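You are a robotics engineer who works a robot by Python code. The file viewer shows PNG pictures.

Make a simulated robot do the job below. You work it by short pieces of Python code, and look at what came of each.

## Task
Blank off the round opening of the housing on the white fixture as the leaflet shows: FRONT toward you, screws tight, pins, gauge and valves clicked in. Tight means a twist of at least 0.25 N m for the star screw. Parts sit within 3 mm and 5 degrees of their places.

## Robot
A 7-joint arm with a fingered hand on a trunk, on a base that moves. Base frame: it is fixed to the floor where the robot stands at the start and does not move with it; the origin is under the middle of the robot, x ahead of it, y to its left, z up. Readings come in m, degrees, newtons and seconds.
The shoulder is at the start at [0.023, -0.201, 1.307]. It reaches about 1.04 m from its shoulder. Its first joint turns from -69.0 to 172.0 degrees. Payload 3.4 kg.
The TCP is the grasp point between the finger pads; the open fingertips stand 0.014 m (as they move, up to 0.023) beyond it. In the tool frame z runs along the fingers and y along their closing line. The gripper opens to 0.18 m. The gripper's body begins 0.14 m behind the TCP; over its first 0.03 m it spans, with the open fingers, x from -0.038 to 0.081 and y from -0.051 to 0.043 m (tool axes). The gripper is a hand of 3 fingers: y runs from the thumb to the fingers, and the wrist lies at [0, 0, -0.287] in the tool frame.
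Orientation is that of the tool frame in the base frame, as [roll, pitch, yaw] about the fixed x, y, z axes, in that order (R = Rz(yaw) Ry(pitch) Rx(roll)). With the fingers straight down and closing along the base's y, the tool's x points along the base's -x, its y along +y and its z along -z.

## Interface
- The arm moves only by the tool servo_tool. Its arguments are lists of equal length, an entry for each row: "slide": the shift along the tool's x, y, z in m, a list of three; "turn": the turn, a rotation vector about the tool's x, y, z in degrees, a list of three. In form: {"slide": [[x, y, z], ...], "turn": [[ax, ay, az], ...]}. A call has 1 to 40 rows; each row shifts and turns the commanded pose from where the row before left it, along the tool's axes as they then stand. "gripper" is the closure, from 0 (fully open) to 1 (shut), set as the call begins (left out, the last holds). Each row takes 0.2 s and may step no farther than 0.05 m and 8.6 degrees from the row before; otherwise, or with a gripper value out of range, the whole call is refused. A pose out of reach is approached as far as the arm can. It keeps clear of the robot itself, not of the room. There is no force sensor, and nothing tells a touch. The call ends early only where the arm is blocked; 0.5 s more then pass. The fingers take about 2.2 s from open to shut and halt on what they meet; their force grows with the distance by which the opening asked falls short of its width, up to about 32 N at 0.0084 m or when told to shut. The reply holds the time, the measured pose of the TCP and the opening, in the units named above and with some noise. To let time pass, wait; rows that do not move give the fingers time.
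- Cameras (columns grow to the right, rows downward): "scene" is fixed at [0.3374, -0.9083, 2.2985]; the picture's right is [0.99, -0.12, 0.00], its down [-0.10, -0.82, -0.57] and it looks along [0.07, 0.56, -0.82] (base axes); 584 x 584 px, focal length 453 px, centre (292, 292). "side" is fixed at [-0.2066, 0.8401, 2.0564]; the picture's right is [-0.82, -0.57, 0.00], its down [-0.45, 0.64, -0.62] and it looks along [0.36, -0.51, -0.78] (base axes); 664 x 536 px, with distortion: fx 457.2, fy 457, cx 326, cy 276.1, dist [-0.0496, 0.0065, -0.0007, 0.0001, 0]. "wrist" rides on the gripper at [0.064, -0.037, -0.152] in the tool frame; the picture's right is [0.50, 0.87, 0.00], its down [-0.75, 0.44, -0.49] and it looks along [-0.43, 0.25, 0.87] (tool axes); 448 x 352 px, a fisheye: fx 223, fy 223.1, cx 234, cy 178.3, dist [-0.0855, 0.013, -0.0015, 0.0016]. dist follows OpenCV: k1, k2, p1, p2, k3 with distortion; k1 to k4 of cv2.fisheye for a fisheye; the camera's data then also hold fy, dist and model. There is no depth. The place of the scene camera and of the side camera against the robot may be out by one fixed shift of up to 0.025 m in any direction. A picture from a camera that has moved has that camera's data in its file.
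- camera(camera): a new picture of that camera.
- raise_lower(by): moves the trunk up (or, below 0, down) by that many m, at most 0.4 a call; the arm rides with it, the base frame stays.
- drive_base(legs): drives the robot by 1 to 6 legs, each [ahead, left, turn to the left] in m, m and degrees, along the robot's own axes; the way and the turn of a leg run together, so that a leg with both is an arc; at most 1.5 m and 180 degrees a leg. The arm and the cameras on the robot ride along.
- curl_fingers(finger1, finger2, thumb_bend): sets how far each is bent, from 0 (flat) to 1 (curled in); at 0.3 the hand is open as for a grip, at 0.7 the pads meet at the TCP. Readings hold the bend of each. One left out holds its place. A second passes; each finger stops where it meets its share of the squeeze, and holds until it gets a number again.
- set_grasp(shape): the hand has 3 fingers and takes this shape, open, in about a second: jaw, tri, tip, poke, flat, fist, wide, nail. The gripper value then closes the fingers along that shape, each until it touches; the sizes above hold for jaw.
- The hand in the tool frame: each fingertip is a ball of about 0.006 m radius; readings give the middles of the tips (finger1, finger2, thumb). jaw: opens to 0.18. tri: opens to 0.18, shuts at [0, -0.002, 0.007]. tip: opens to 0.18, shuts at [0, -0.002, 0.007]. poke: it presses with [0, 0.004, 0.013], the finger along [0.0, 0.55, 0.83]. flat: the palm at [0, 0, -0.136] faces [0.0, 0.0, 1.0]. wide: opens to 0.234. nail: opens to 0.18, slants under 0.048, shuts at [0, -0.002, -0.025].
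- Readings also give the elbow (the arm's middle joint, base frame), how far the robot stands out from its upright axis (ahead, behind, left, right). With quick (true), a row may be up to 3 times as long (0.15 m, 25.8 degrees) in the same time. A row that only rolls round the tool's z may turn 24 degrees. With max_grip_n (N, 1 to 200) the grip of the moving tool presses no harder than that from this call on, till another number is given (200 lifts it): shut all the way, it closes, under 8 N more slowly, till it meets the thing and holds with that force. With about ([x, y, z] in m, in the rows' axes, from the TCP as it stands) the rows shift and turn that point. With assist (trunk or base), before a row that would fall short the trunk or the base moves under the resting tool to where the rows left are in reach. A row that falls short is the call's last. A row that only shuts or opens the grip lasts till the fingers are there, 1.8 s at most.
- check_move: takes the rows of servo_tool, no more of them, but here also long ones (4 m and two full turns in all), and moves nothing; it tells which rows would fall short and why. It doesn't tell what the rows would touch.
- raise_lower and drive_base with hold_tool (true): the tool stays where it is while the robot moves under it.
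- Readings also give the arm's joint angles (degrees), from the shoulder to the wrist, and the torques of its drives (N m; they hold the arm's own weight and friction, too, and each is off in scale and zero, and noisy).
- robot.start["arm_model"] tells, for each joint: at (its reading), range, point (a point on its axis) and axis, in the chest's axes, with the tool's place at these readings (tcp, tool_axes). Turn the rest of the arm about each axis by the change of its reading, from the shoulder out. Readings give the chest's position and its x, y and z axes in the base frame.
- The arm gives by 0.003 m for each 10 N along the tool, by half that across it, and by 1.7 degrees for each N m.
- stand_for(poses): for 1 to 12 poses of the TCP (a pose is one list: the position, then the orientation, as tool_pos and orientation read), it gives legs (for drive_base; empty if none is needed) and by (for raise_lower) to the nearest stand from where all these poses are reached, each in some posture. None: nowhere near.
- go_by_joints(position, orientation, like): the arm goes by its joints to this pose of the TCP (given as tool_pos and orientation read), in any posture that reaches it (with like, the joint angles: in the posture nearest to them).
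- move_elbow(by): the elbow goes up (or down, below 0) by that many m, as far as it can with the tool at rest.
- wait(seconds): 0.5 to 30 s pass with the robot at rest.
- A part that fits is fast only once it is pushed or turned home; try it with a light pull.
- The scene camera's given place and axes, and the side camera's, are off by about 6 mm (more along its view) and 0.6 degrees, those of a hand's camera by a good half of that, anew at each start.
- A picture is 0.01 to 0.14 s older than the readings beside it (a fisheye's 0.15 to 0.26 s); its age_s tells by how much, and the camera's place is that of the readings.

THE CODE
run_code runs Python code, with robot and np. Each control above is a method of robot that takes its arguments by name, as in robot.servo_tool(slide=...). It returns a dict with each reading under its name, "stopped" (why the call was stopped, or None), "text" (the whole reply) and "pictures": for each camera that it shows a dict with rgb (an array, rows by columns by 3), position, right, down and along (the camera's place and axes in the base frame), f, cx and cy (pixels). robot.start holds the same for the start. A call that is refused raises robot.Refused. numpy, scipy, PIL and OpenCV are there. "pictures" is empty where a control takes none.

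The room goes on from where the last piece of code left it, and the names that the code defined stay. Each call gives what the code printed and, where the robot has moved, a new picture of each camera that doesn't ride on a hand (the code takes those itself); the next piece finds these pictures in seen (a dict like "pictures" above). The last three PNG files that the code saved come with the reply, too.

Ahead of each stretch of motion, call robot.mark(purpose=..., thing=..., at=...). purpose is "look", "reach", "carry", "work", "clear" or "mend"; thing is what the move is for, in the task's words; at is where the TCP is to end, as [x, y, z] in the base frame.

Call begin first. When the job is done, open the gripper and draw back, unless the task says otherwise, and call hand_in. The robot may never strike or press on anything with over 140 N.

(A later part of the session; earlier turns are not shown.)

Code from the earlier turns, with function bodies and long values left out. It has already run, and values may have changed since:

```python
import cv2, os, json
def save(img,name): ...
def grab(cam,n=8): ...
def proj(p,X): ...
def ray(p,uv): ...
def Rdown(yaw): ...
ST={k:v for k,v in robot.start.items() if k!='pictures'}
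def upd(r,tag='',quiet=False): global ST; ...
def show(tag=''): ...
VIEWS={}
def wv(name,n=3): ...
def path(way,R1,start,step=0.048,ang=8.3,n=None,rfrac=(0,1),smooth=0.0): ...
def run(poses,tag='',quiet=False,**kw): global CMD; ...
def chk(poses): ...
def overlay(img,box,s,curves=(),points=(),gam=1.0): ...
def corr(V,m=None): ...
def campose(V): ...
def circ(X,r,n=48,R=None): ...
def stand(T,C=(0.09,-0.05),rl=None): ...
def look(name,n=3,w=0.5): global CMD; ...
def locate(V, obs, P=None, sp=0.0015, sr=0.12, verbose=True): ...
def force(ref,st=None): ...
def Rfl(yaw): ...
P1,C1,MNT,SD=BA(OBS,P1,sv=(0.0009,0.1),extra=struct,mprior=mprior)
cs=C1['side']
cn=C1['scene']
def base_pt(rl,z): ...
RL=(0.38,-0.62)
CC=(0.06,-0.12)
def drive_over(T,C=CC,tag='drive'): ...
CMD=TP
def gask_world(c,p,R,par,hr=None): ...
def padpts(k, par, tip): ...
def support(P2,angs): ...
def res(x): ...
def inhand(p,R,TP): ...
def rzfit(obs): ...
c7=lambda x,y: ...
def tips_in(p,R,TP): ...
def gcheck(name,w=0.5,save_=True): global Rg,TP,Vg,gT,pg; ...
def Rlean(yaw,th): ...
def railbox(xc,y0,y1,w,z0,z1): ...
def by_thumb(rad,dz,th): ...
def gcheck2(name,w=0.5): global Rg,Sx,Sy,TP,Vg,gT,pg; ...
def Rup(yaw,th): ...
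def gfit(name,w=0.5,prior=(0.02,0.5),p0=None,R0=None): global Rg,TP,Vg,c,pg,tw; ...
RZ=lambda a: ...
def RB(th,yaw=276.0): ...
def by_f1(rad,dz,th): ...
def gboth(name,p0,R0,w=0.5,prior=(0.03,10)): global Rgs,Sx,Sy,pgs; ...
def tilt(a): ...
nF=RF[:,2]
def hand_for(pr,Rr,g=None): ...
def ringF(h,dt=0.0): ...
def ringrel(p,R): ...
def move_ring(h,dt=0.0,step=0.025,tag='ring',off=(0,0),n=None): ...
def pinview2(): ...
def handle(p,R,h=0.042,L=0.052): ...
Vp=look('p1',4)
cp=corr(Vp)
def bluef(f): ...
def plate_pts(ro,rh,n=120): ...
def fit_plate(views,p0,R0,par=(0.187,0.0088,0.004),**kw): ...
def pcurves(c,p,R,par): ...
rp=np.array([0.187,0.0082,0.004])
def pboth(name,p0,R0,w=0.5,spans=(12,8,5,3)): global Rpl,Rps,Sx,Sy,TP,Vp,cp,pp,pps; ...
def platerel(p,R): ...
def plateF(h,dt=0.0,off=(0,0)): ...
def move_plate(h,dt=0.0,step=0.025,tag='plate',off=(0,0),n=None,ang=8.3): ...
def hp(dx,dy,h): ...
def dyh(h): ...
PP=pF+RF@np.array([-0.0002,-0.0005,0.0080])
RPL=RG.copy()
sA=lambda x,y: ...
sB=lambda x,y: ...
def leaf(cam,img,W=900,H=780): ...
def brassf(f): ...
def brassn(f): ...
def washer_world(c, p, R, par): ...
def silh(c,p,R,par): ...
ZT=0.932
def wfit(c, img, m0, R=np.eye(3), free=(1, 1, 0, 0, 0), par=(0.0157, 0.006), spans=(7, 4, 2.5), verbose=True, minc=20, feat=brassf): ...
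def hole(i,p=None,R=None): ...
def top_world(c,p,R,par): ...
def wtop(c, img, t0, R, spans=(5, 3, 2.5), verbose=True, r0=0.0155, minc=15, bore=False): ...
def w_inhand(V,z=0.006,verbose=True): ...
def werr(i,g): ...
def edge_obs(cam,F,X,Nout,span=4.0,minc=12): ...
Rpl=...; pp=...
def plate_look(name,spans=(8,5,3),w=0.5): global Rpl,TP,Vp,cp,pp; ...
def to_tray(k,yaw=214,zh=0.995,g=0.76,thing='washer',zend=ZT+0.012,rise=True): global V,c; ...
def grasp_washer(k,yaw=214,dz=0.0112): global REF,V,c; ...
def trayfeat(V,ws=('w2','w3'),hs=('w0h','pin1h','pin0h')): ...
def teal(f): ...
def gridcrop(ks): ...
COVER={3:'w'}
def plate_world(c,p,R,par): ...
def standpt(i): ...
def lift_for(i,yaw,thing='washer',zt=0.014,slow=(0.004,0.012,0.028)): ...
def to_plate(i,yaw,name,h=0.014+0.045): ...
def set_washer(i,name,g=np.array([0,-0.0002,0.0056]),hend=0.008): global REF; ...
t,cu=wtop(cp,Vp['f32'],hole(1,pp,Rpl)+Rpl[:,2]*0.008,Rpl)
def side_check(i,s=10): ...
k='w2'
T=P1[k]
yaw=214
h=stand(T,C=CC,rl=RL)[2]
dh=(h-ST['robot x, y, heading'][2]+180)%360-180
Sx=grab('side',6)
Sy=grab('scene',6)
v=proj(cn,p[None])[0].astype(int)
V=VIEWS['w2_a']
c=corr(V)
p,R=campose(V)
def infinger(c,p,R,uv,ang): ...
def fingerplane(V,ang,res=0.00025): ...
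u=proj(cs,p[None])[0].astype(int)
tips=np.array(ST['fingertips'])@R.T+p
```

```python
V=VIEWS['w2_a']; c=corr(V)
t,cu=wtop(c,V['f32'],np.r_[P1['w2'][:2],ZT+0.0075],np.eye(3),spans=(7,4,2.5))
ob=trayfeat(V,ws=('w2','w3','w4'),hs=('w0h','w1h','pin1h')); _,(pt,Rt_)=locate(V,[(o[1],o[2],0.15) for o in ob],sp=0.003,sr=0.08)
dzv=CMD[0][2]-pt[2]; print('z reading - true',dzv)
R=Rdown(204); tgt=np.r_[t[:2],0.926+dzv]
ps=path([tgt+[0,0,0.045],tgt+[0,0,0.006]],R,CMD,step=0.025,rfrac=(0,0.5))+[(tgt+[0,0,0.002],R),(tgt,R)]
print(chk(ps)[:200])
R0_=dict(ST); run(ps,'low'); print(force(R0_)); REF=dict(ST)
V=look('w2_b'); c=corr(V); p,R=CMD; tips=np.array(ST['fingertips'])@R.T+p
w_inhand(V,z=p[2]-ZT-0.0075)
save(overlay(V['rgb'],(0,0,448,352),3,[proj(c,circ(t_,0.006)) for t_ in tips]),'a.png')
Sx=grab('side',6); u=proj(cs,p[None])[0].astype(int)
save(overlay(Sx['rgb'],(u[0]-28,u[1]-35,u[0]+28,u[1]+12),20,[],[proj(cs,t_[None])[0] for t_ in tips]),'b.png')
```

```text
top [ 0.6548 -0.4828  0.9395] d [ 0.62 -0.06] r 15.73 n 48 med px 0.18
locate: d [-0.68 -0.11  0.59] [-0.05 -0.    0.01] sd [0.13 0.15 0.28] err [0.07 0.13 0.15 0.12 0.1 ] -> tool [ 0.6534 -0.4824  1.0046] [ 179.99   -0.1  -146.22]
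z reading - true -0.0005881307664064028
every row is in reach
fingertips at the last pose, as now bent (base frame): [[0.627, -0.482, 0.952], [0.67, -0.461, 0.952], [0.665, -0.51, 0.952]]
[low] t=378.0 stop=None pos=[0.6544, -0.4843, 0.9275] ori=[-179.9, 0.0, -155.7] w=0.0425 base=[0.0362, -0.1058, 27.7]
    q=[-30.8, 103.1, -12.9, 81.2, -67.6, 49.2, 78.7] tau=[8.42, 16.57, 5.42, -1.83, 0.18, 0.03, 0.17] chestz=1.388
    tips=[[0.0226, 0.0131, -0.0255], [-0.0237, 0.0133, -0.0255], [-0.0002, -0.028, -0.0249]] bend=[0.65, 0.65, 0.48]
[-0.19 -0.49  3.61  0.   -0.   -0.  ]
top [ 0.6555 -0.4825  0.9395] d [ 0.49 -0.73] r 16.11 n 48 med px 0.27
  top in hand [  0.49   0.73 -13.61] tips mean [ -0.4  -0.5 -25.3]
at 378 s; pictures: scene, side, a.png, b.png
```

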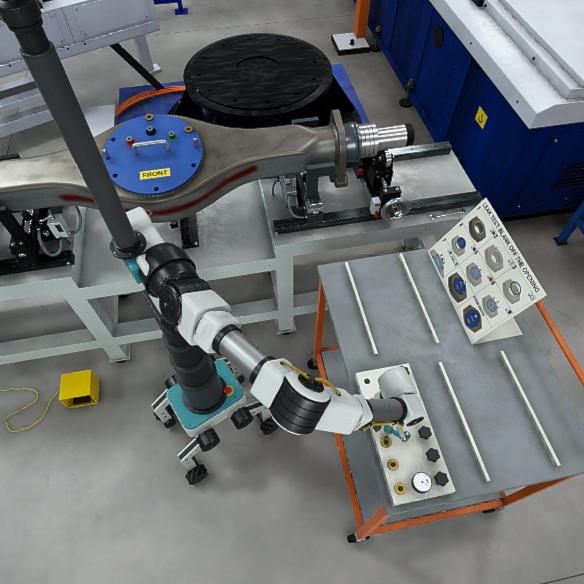

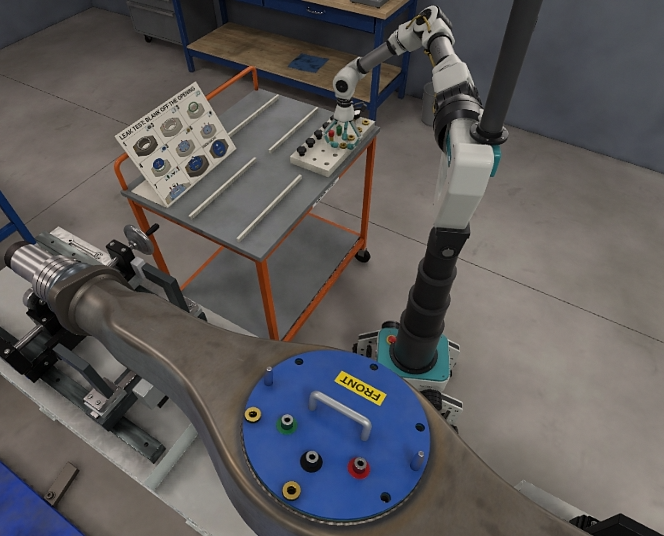

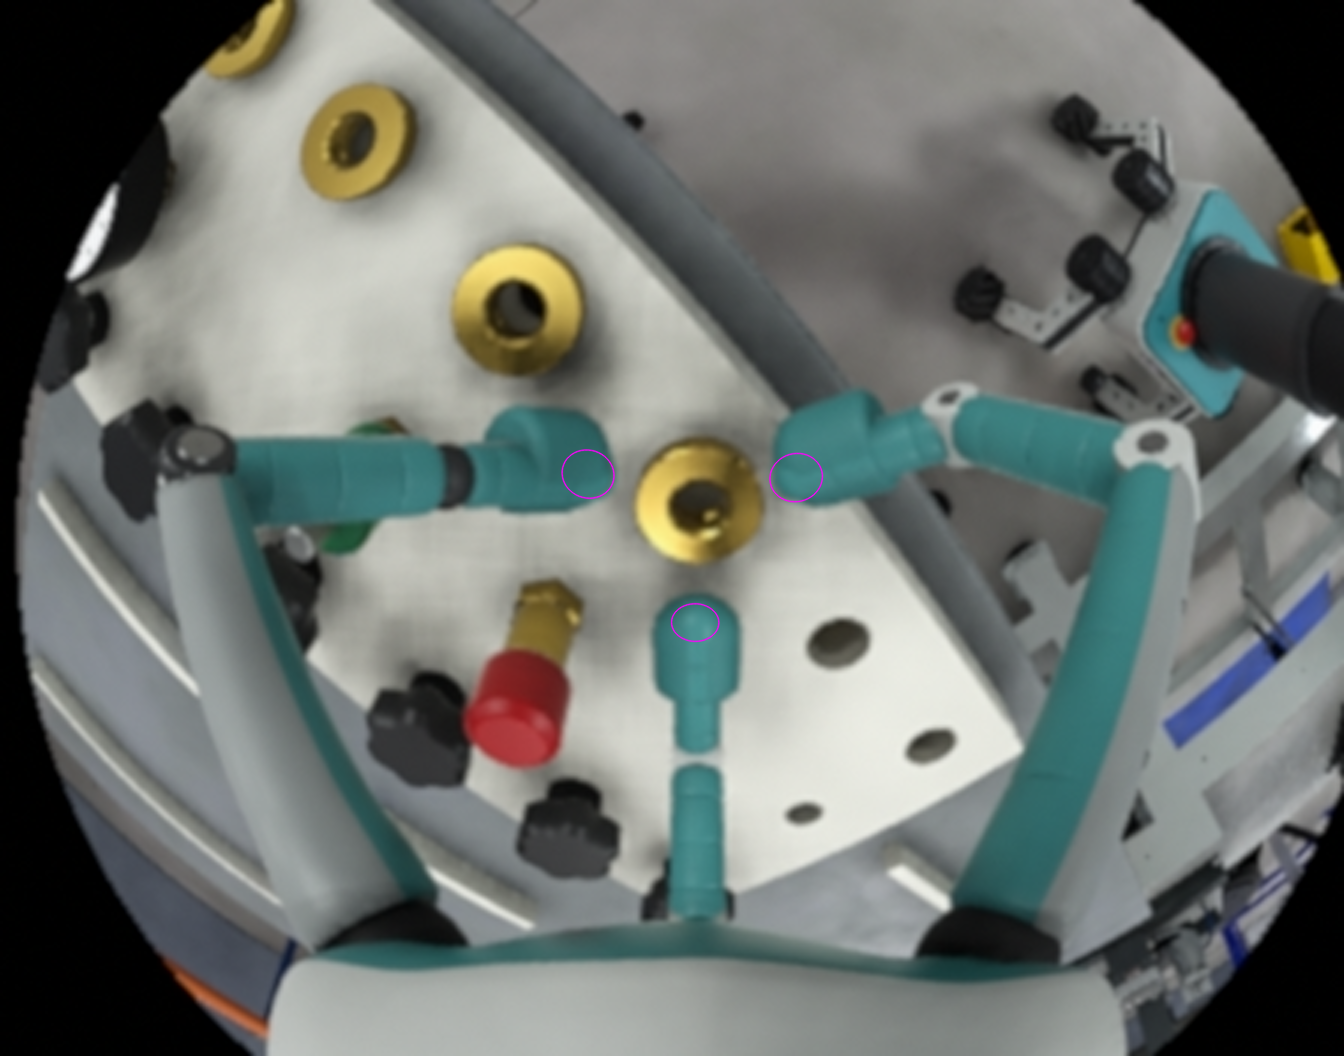

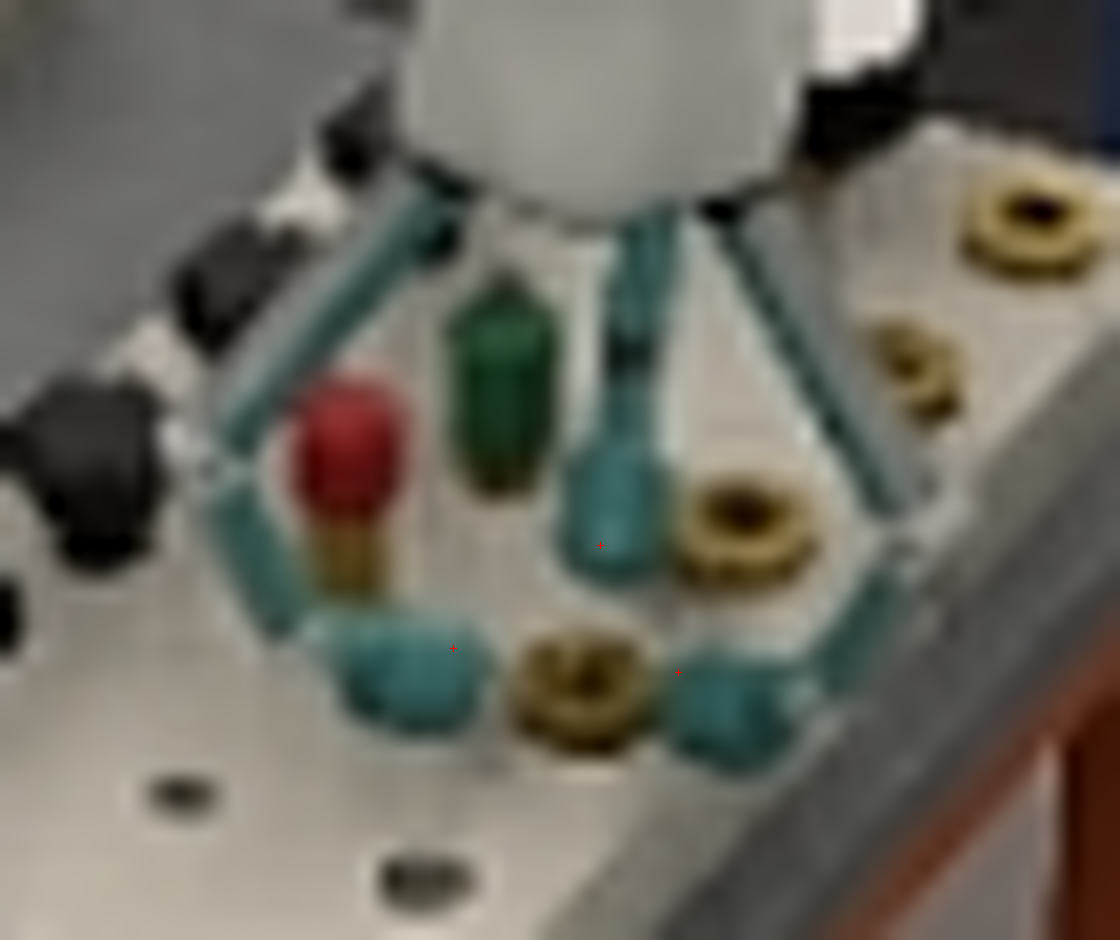

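```python
REF=dict(ST); p,R=CMD; p=p+R@np.array([0.0006,0.0009,0]); z0=p[2]
for d in (0.005,0.008,0.011,0.0135,0.016):
    run([(p-[0,0,d],R)],'step',quiet=True); f=force(REF); print(d,ST['tool_pos'],f[:3],ST['fingertips'])
    if f[2]>2.8: break
V=look('w2_c'); c=corr(V); p,R=CMD; tips=np.array(ST['fingertips'])@R.T+p; print(force(REF))
ob=trayfeat(V,ws=('w2','w3','w4'),hs=('w0h','w1h')); _,(pt,Rt_)=locate(V,[(o[1],o[2],0.15) for o in ob],sp=0.003,sr=0.08)
w_inhand(V,z=pt[2]-ZT-0.0075)
save(overlay(V['rgb'],(130,80,330,260),6,[proj(c,circ(t_,0.006)) for t_ in tips]),'a.png')
Sx=grab('side',6); u=proj(cs,p[None])[0].astype(int)
save(overlay(Sx['rgb'],(u[0]-28,u[1]-35,u[0]+28,u[1]+12),20,[],[proj(cs,t_[None])[0] for t_ in tips]),'b.png')
```

```text
0.005 [0.6546, -0.4834, 0.9211] [-0.12  0.02  0.9 ] [[0.0226, 0.0131, -0.0255], [-0.0237, 0.0133, -0.0255], [-0.0002, -0.028, -0.0249]]
0.008 [0.6532, -0.4834, 0.9184] [-0.31 -0.18  1.79] [[0.0226, 0.0131, -0.0255], [-0.0237, 0.0133, -0.0255], [-0.0002, -0.028, -0.0249]]
0.011 [0.6538, -0.4828, 0.9161] [-0.3  -0.1   1.48] [[0.0226, 0.0131, -0.0255], [-0.0237, 0.0133, -0.0255], [-0.0002, -0.028, -0.0249]]
0.0135 [0.6523, -0.4842, 0.9151] [-0.59 -0.17  3.14] [[0.0226, 0.0131, -0.0255], [-0.0237, 0.0133, -0.0255], [-0.0002, -0.028, -0.0249]]
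[-0.12 -0.43  1.86 -0.02 -0.02 -0.06]
locate: d [0.16 0.33 0.51] [-0.07 -0.01 -0.06] sd [0.08 0.08 0.15] err [0.19 0.11 0.18 0.29 0.12] -> tool [ 0.653  -0.4835  0.9143] [-179.78    0.2  -155.62]
top [ 0.6541 -0.4831  0.939 ] d [-1.53 -0.09] r 16.21 n 45 med px 0.25
  top in hand [ -1.53   0.09 -25.25] tips mean [ -0.4  -0.5 -25.3]
at 382 s; pictures: scene, side, a.png, b.png
```

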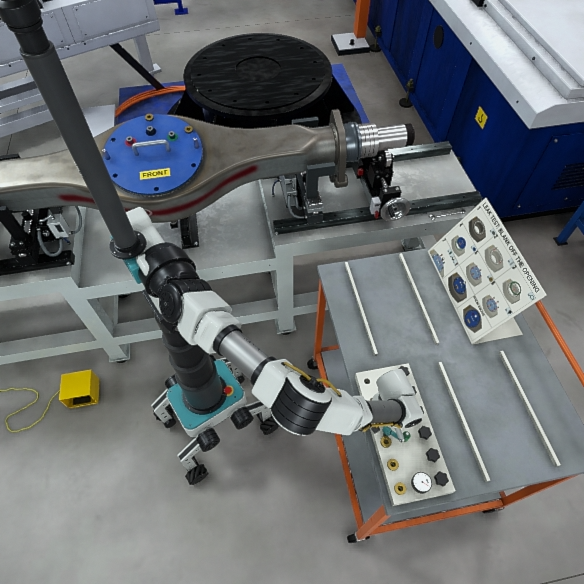

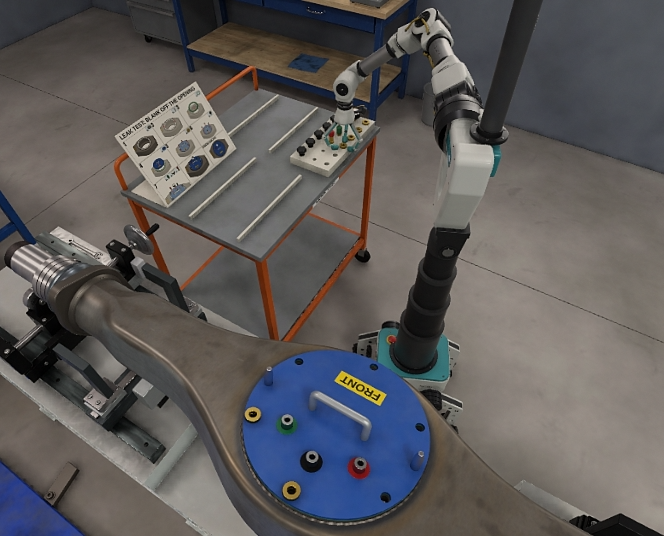

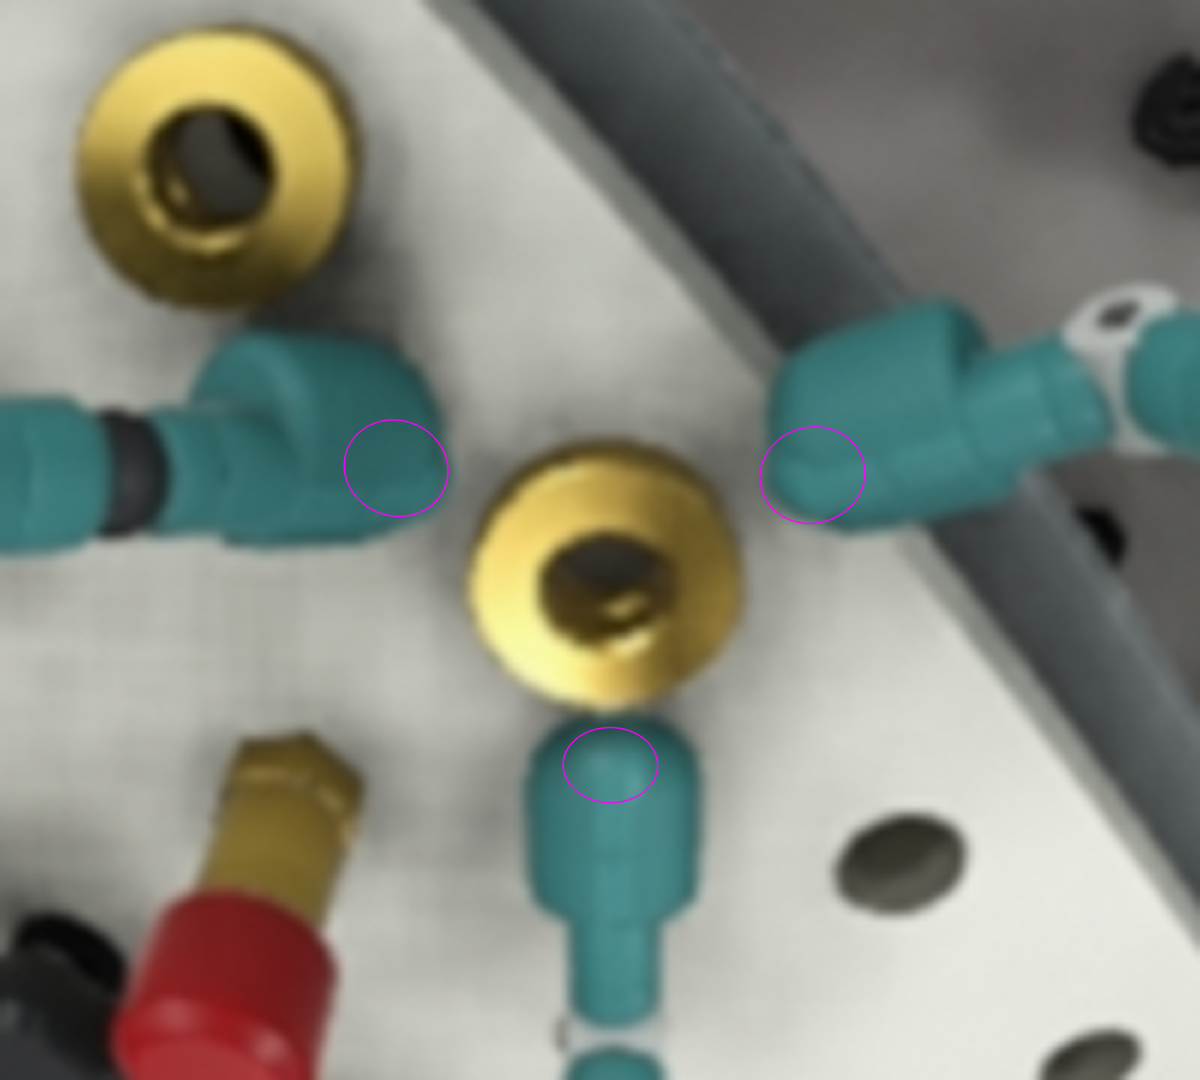

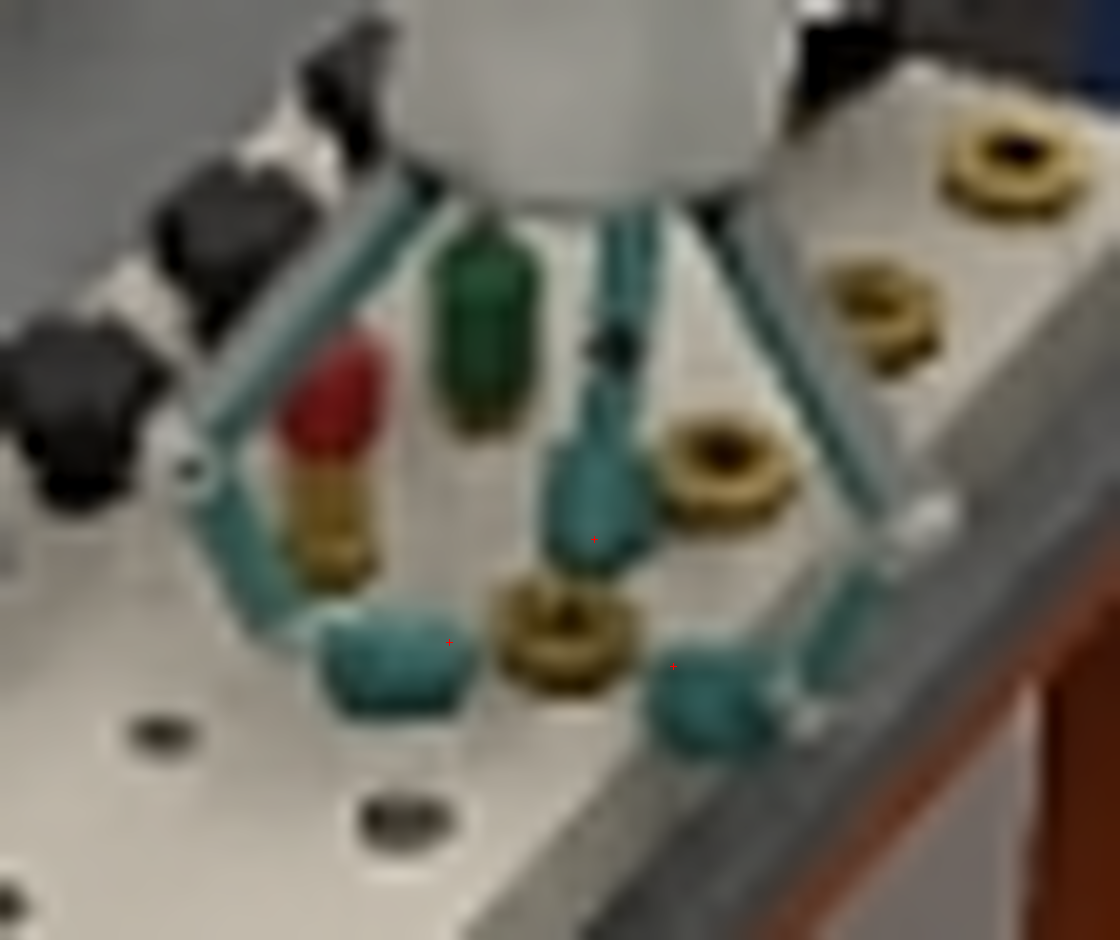

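```python
p,R=CMD
t=p+R@np.array([-0.001,0.0004,0])-[0,0,0.0012]
run([(t,R)],'touch',quiet=True); print(ST['tool_pos'],force(REF))
r=run([CMD]*4,'close',gripper=1.0,max_grip_n=5); print(force(REF))
V=look('w2_d'); show('after'); c=corr(V); p,R=CMD; tips=np.array(ST['fingertips'])@R.T+p; print(force(REF))
ob=trayfeat(V,ws=('w3','w4'),hs=('w0h','w1h')); _,(pt,Rt_)=locate(V,[(o[1],o[2],0.15) for o in ob],sp=0.003,sr=0.08)
g,cu=w_inhand(V,z=pt[2]-ZT-0.0075)
save(overlay(V['rgb'],(180,120,290,230),10,[proj(c,circ(t_,0.006)) for t_ in tips]+[cu]),'a.png')
```

```text
[0.6542, -0.4825, 0.9133] [-0.59 -1.01  3.54 -0.04 -0.03  0.01]
[close] t=384.3 stop=None pos=[0.6547, -0.4832, 0.9145] ori=[-179.8, 0.1, -155.6] w=0.0295 base=[0.0362, -0.1058, 27.7]
    q=[-36.1, 102.6, -8.8, 80.4, -67.7, 48.0, 78.7] tau=[9.05, 14.92, 4.53, -1.41, 0.26, 0.18, 0.22] chestz=1.3881
    tips=[[0.018, 0.0101, -0.0249], [-0.017, 0.0101, -0.0248], [0.0005, -0.0201, -0.0264]] bend=[0.7, 0.7, 0.48]
[ 0.38 -0.37  2.52 -0.04 -0.01  0.02]
[after] t=384.8 stop=None pos=[0.6547, -0.4832, 0.9145] ori=[-180.0, 0.2, -155.6] w=0.0295 base=[0.0362, -0.1058, 27.7]
    q=[-36.1, 102.6, -8.8, 80.4, -67.7, 48.0, 78.7] tau=[9.12, 14.94, 4.7, -1.44, 0.25, 0.15, 0.19] chestz=1.3881
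    tips=[[0.018, 0.0101, -0.0249], [-0.017, 0.0101, -0.0248], [0.0005, -0.0201, -0.0264]] bend=[0.7, 0.7, 0.48]
[ 0.28 -0.41  2.41 -0.04 -0.01 -0.01]
locate: d [-0.01 -0.28  0.51] [-0.09 -0.01  0.01] sd [0.09 0.09 0.16] err [0.19 0.19 0.13 0.09] -> tool [ 0.6538 -0.4827  0.913 ] [-179.84    0.1  -155.61]
top [ 0.6537 -0.4825  0.939 ] d [0.09 0.14] r 16.29 n 29 med px 0.2
  top in hand [  0.09  -0.14 -26.49] tips mean [  0.5   0.  -25.4]
at 385 s; pictures: scene, side, a.png
```

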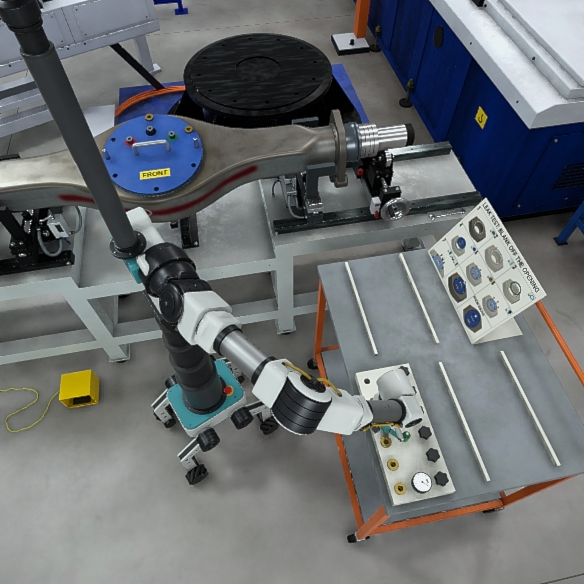

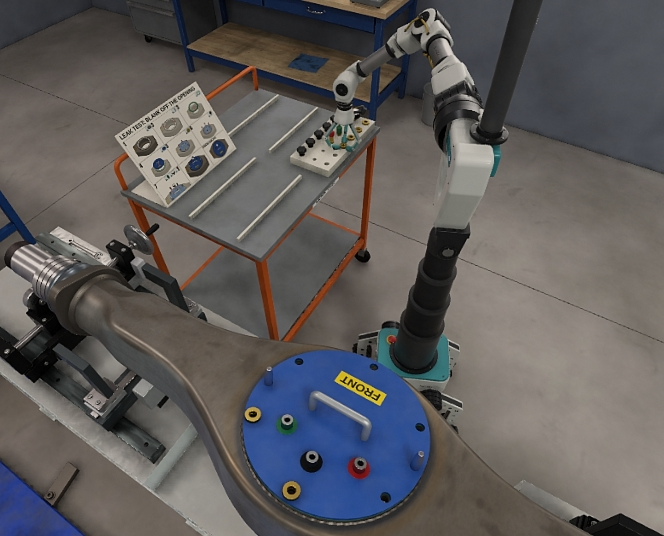

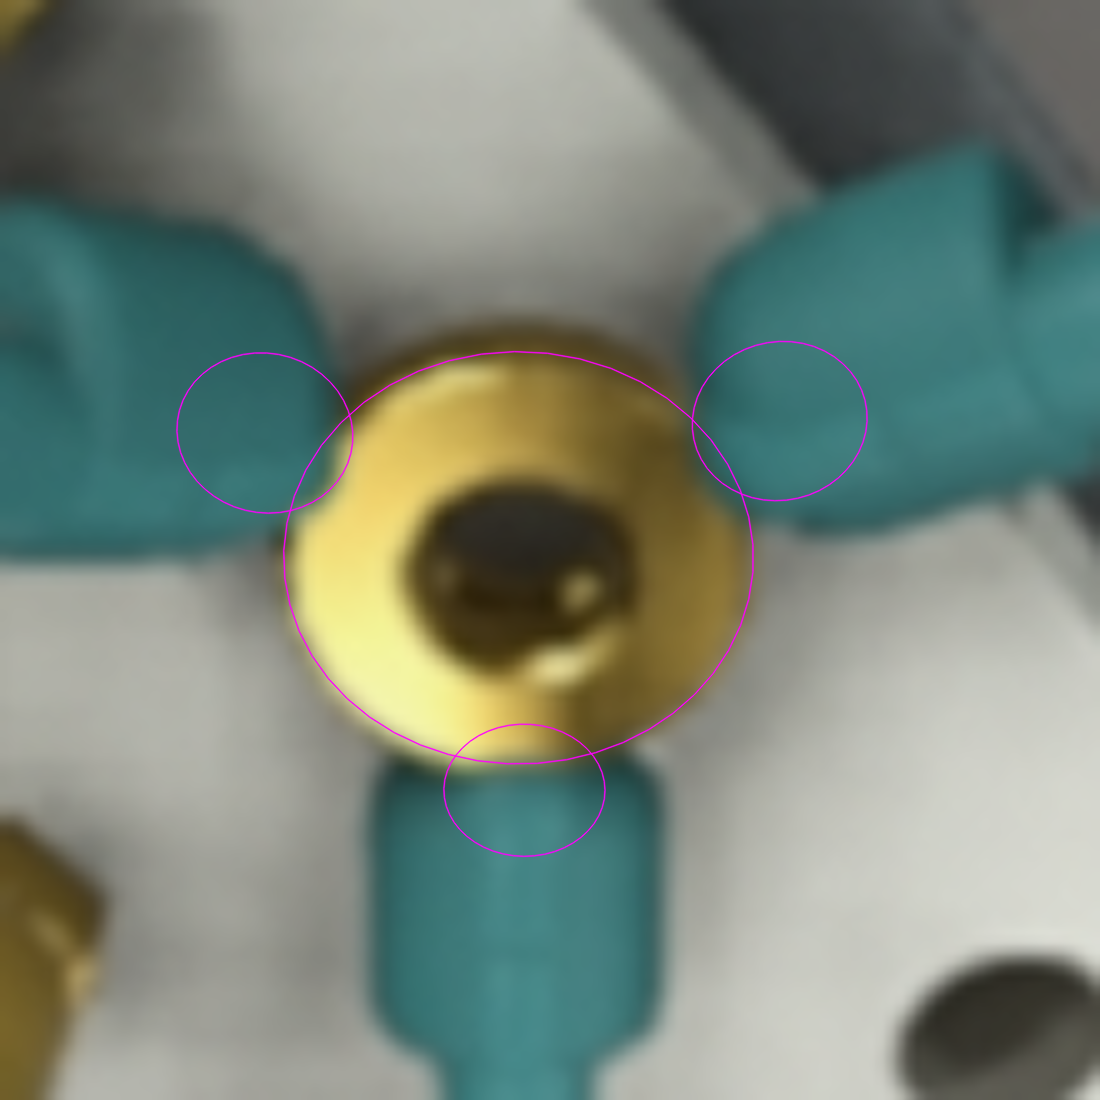

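```python
p,R=CMD
run([(p-[0,0,0.0025],R)]*5,'settle',quiet=True); print(ST['tool_pos'],force(REF))
V=look('w2_e'); show('after'); c=corr(V); p,R=CMD; tips=np.array(ST['fingertips'])@R.T+p; print(force(REF))
ob=trayfeat(V,ws=('w3','w4'),hs=('w0h','w1h')); _,(pt,Rt_)=locate(V,[(o[1],o[2],0.15) for o in ob],sp=0.003,sr=0.08)
g,cu=w_inhand(V,z=pt[2]-ZT-0.0075)
def gridcrop(ks,box=(197,135,269,207),s=6):
    ims=[]
    for k in ks:
        im=overlay(VIEWS[k]['rgb'],box,s,gam=0.8); n=im.shape[0]
        for x in range(0,n,48): cv2.line(im,(x,0),(x,n),(255,255,255),1); cv2.line(im,(0,x),(n,x),(255,255,255),1)
        cv2.putText(im,k,(3,14),0,0.5,(255,0,0),1); ims.append(im)
    return np.hstack(ims)
save(gridcrop(['w2_d','w2_e']),'a.png')
```

```text
[0.6545, -0.4827, 0.9126] [-1.53 -1.49  8.16 -0.06 -0.03 -0.04]
[after] t=386.4 stop=None pos=[0.6545, -0.4827, 0.9126] ori=[-179.9, 0.2, -155.7] w=0.03 base=[0.0362, -0.1058, 27.7]
    q=[-37.2, 102.6, -7.9, 80.1, -67.5, 47.8, 78.5] tau=[7.4, 13.59, 4.51, -1.45, 0.17, -0.4, 0.19] chestz=1.3863
    tips=[[0.0175, 0.0098, -0.0259], [-0.0171, 0.0107, -0.0267], [0.0009, -0.0194, -0.0267]] bend=[0.7, 0.7, 0.48]
[-1.63 -1.2   8.19 -0.05 -0.03 -0.  ]
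locate: d [-0.73  0.59  0.38] [-0.14 -0.01  0.02] sd [0.1  0.09 0.17] err [0.14 0.19 0.24 0.14] -> tool [ 0.6543 -0.4827  0.9124] [-179.75    0.27 -155.65]
top [ 0.6546 -0.4834  0.9391] d [ 0.23 -0.07] r 16.27 n 29 med px 0.29
  top in hand [  0.23   0.07 -27.15] tips mean [  0.4   0.4 -26.4]
at 386 s; pictures: scene, side, a.png
```

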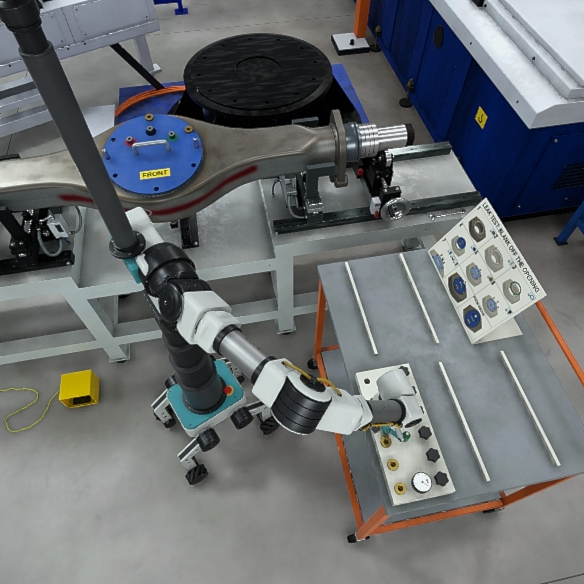

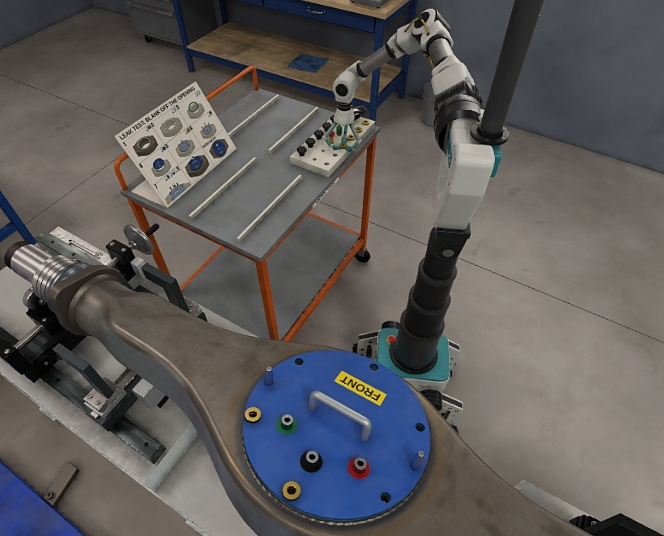

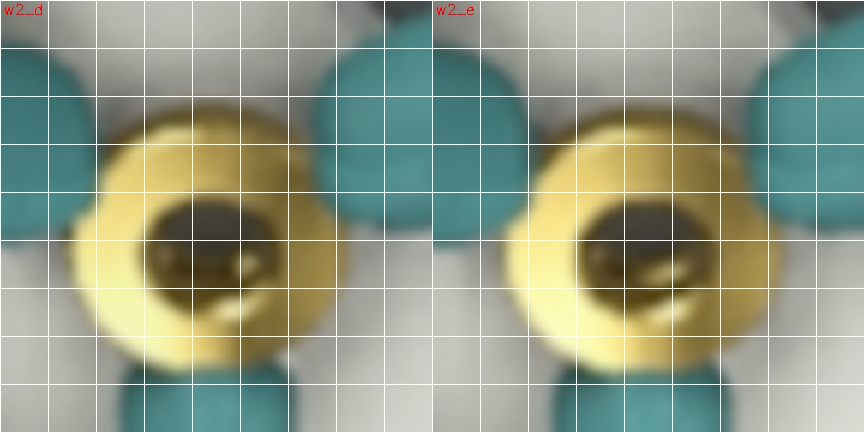

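```python
def lift_for(i,yaw,thing='washer',zt=0.014,slow=(0.006,0.016),zc=1.30):
    robot.mark(purpose='carry',thing=thing,at=list(hole(i)+nF*zt))
    h=stand(standpt(i),C=CC,rl=RL)[2]; dh=(h-ST['robot x, y, heading'][2]+180)%360-180
    p,R=CMD; ps=[(p+[0,0,d],R) for d in slow]
    ps+=path([p+[0,0,0.13],base_pt(RL,zc)],Rdown(yaw-dh),ps[-1],smooth=0.08,rfrac=(0.25,1),step=0.0499)
    return run(ps,'lift',quiet=True)
t0=ST['time_s']
lift_for(9,334,zt=-0.019,zc=1.255)
V=wv('w2_f'); print(ST['time_s']-t0,ST['grip_width'],ST['fingertips']); w_inhand(V,z=-0.0268)
save(gridcrop(['w2_d','w2_e','w2_f']),'a.png')
```

```text
3.1000000000000227 0.0294 [[0.0175, 0.0098, -0.0259], [-0.0174, 0.0106, -0.0252], [0.0001, -0.021, -0.025]]
top [ 0.6598 -0.4783  1.2812] d [0.56 0.57] r 16.24 n 31 med px 0.26
  top in hand [  0.56  -0.57 -26.8 ] tips mean [  0.1  -0.2 -25.4]
at 390 s; pictures: scene, side, a.png
```

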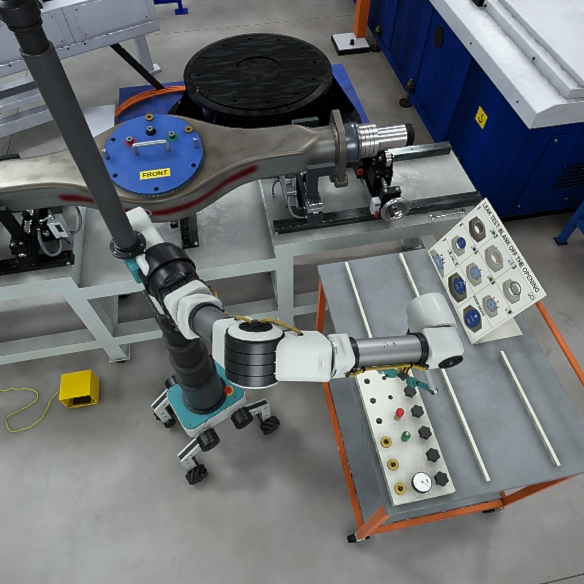

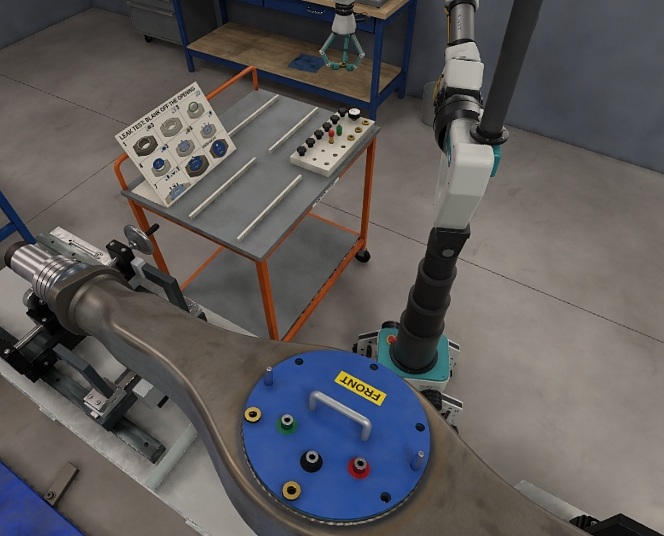

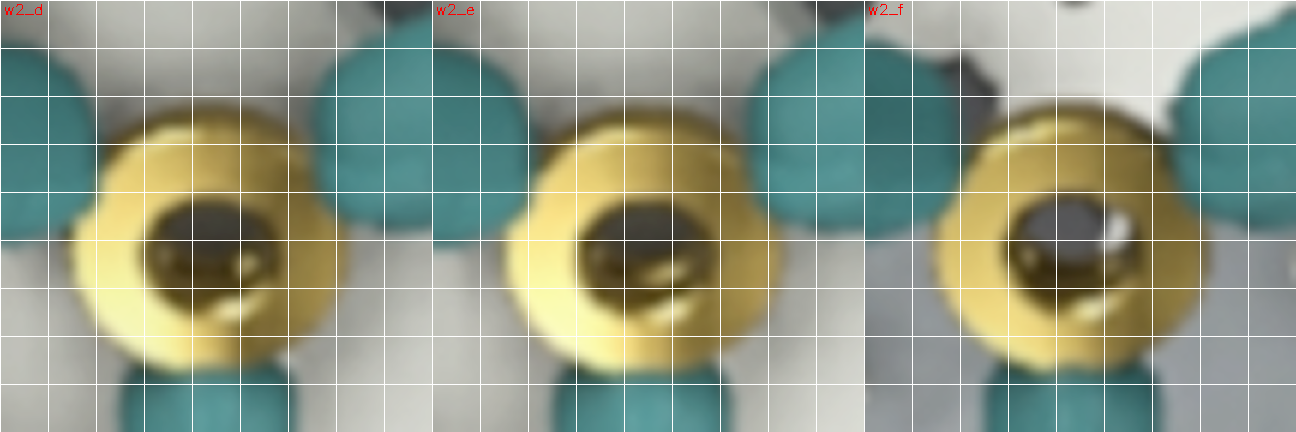

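```python
drive_over(standpt(9))
V=wv('w2_g'); print(ST['time_s']-t0,ST['grip_width'],ST['fingertips']); w_inhand(V,z=-0.0268)
save(gridcrop(['w2_d','w2_f','w2_g']),'a.png')
cq=corr(V); TP=campose(V); pp,Rpl,_=fit_plate([(cq,V['f32'])],PP,RPL,par=rp,spans=(8,5,3),prior=(0.004,0.1)); print(((pp-PP)*1000).round(1),V['age_s'] if 'age_s' in V else None,TP[0],CMD[0])
save(overlay(V['rgb'],(0,0,448,352),3,pcurves(cq,pp,Rpl,rp)[:-1]),'b.png')
```

```text
[drive] t=395.3 stop=None pos=[-0.0249, 0.3919, 1.2534] ori=[179.9, -0.1, -24.8] w=0.0293 base=[0.0932, -0.3278, 158.4]
    q=[3.2, 127.6, -27.6, 83.1, -48.8, 75.8, 70.2] tau=[7.48, 17.82, 5.78, -4.61, 0.5, 0.11, 0.23] chestz=1.3872
    tips=[[0.017, 0.0091, -0.0243], [-0.0184, 0.0093, -0.0251], [-0.0011, -0.0208, -0.0257]] bend=[0.7, 0.7, 0.48]
8.900000000000034 0.0293 [[0.017, 0.0091, -0.0243], [-0.0184, 0.0093, -0.0251], [-0.0011, -0.0208, -0.0257]]
top [-0.0246  0.3944  1.28  ] d [-0.45  1.25] r 16.0 n 24 med px 0.2
  top in hand [ -0.45  -1.25 -26.8 ] tips mean [ -0.8  -0.8 -25. ]
fit [-0.0279  0.5691  1.1696] [  0.03 -12.56  94.21] par [0.187  0.0082 0.004 ] n [106] med px 0.17 sd [0.16 0.12 0.23] [0.08 0.09 0.05] [0. 0. 0.]
[-2.   1.8  0.5] 0.226 [-0.0247  0.393   1.2532] [-0.0249  0.3919  1.2534]
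at 395 s; pictures: scene, side, a.png, b.png
```

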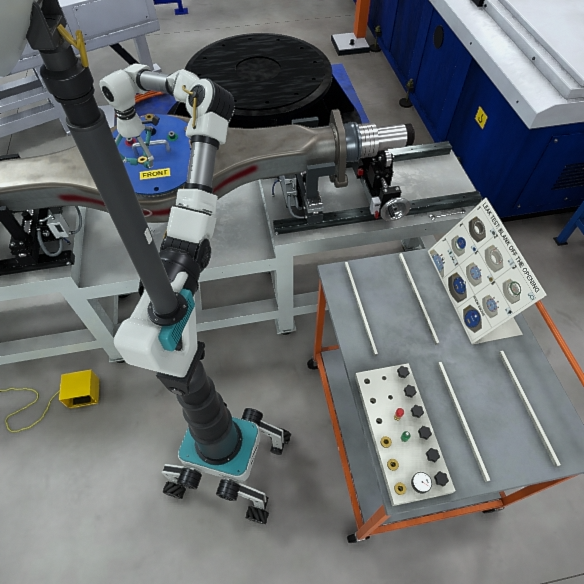

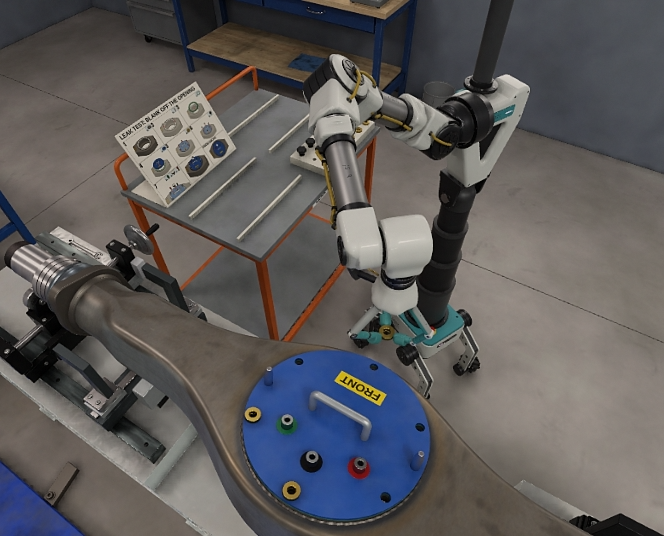

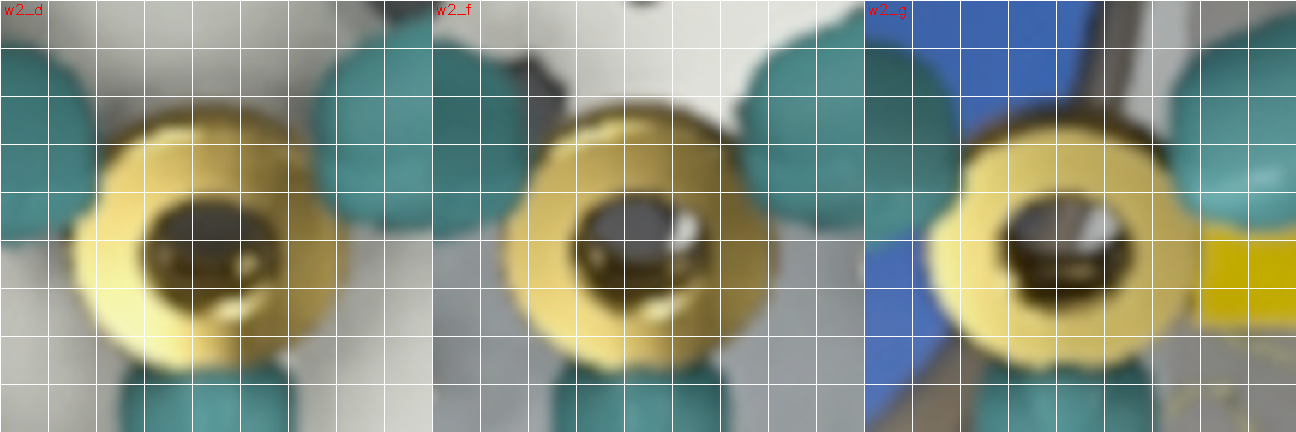

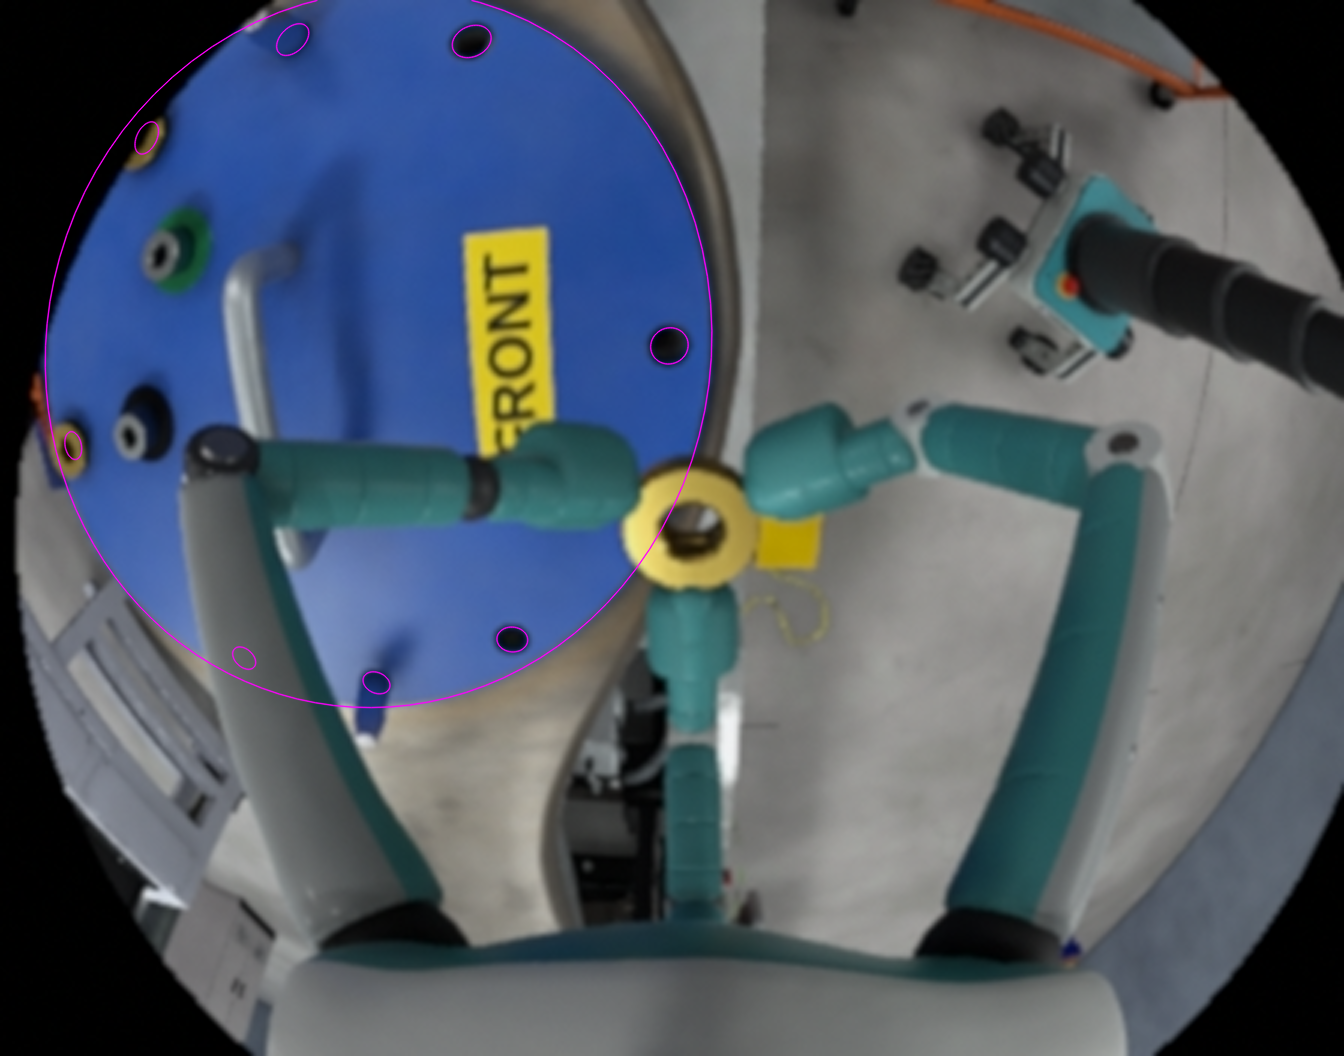

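```python
pe=PP+np.array([-0.0009,-0.0002,0.0015]); Ht=hole(9,pe,RPL); nn=nF
Rt=Rfl(335); gW=np.array([-0.0006,-0.0009,-0.0258])
tgt=Ht+nn*(0.008+0.003)-Rt@gW
ps=path([tgt+nn*0.045,tgt+nn*0.012],Rt,CMD,step=0.0499,smooth=0.03,rfrac=(0,0.8))+[(tgt+nn*0.003,Rt),(tgt,Rt)]
print(len(ps))
run(ps,'set'); REF=dict(ST)
plate_look('w2_h'); print(ST['time_s']-t0,ST['grip_width'],ST['fingertips']); g,cu=w_inhand(Vp,z=-0.0258); werr(9,g)
save(gridcrop(['w2_f','w2_g','w2_h']),'a.png')
save(overlay(Vp['rgb'],(0,0,448,352),3,pcurves(cp,pp,Rpl,rp)[:-1]+[cu]),'b.png')
save(side_check(9,14),'c.png')
```

```text
6
[set] t=397.1 stop=None pos=[-0.0143, 0.4058, 1.1225] ori=[-168.6, 6.2, -24.3] w=0.028 base=[0.093, -0.328, 158.4]
    q=[1.4, 124.8, -36.1, 97.2, -66.1, 49.7, 84.9] tau=[4.63, 14.98, 3.17, -2.43, -0.04, 0.23, 0.15] chestz=1.3868
    tips=[[0.0175, 0.0092, -0.0254], [-0.0184, 0.0093, -0.0251], [0.0001, -0.0192, -0.0259]] bend=[0.7, 0.7, 0.48]
fit [-0.0265  0.5689  1.1689] [  0.09 -12.61  94.15] par [0.187  0.0082 0.004 ] n [69] med px 0.13 sd [0.19 0.11 0.25] [0.06 0.09 0.08] [0. 0. 0.]
d plate [-0.6  1.5 -0.3] [ 0.03  0.03 -0.03]
11.300000000000011 0.0286 [[0.0157, 0.0101, -0.0262], [-0.017, 0.0086, -0.0258], [0.0001, -0.0192, -0.0259]]
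top [-0.0142  0.4021  1.146 ] d [-1.45  0.54] r 14.87 n 27 med px 0.41
  top in hand [ -1.45  -0.54 -25.8 ] tips mean [ -0.4  -0.2 -26. ]
washer top vs hole (plate axes, mm) [ 0.13 -0.14 14.2 ] tilt [-0.35  0.09]
at 399 s; pictures: scene, side, a.png, b.png, c.png
```

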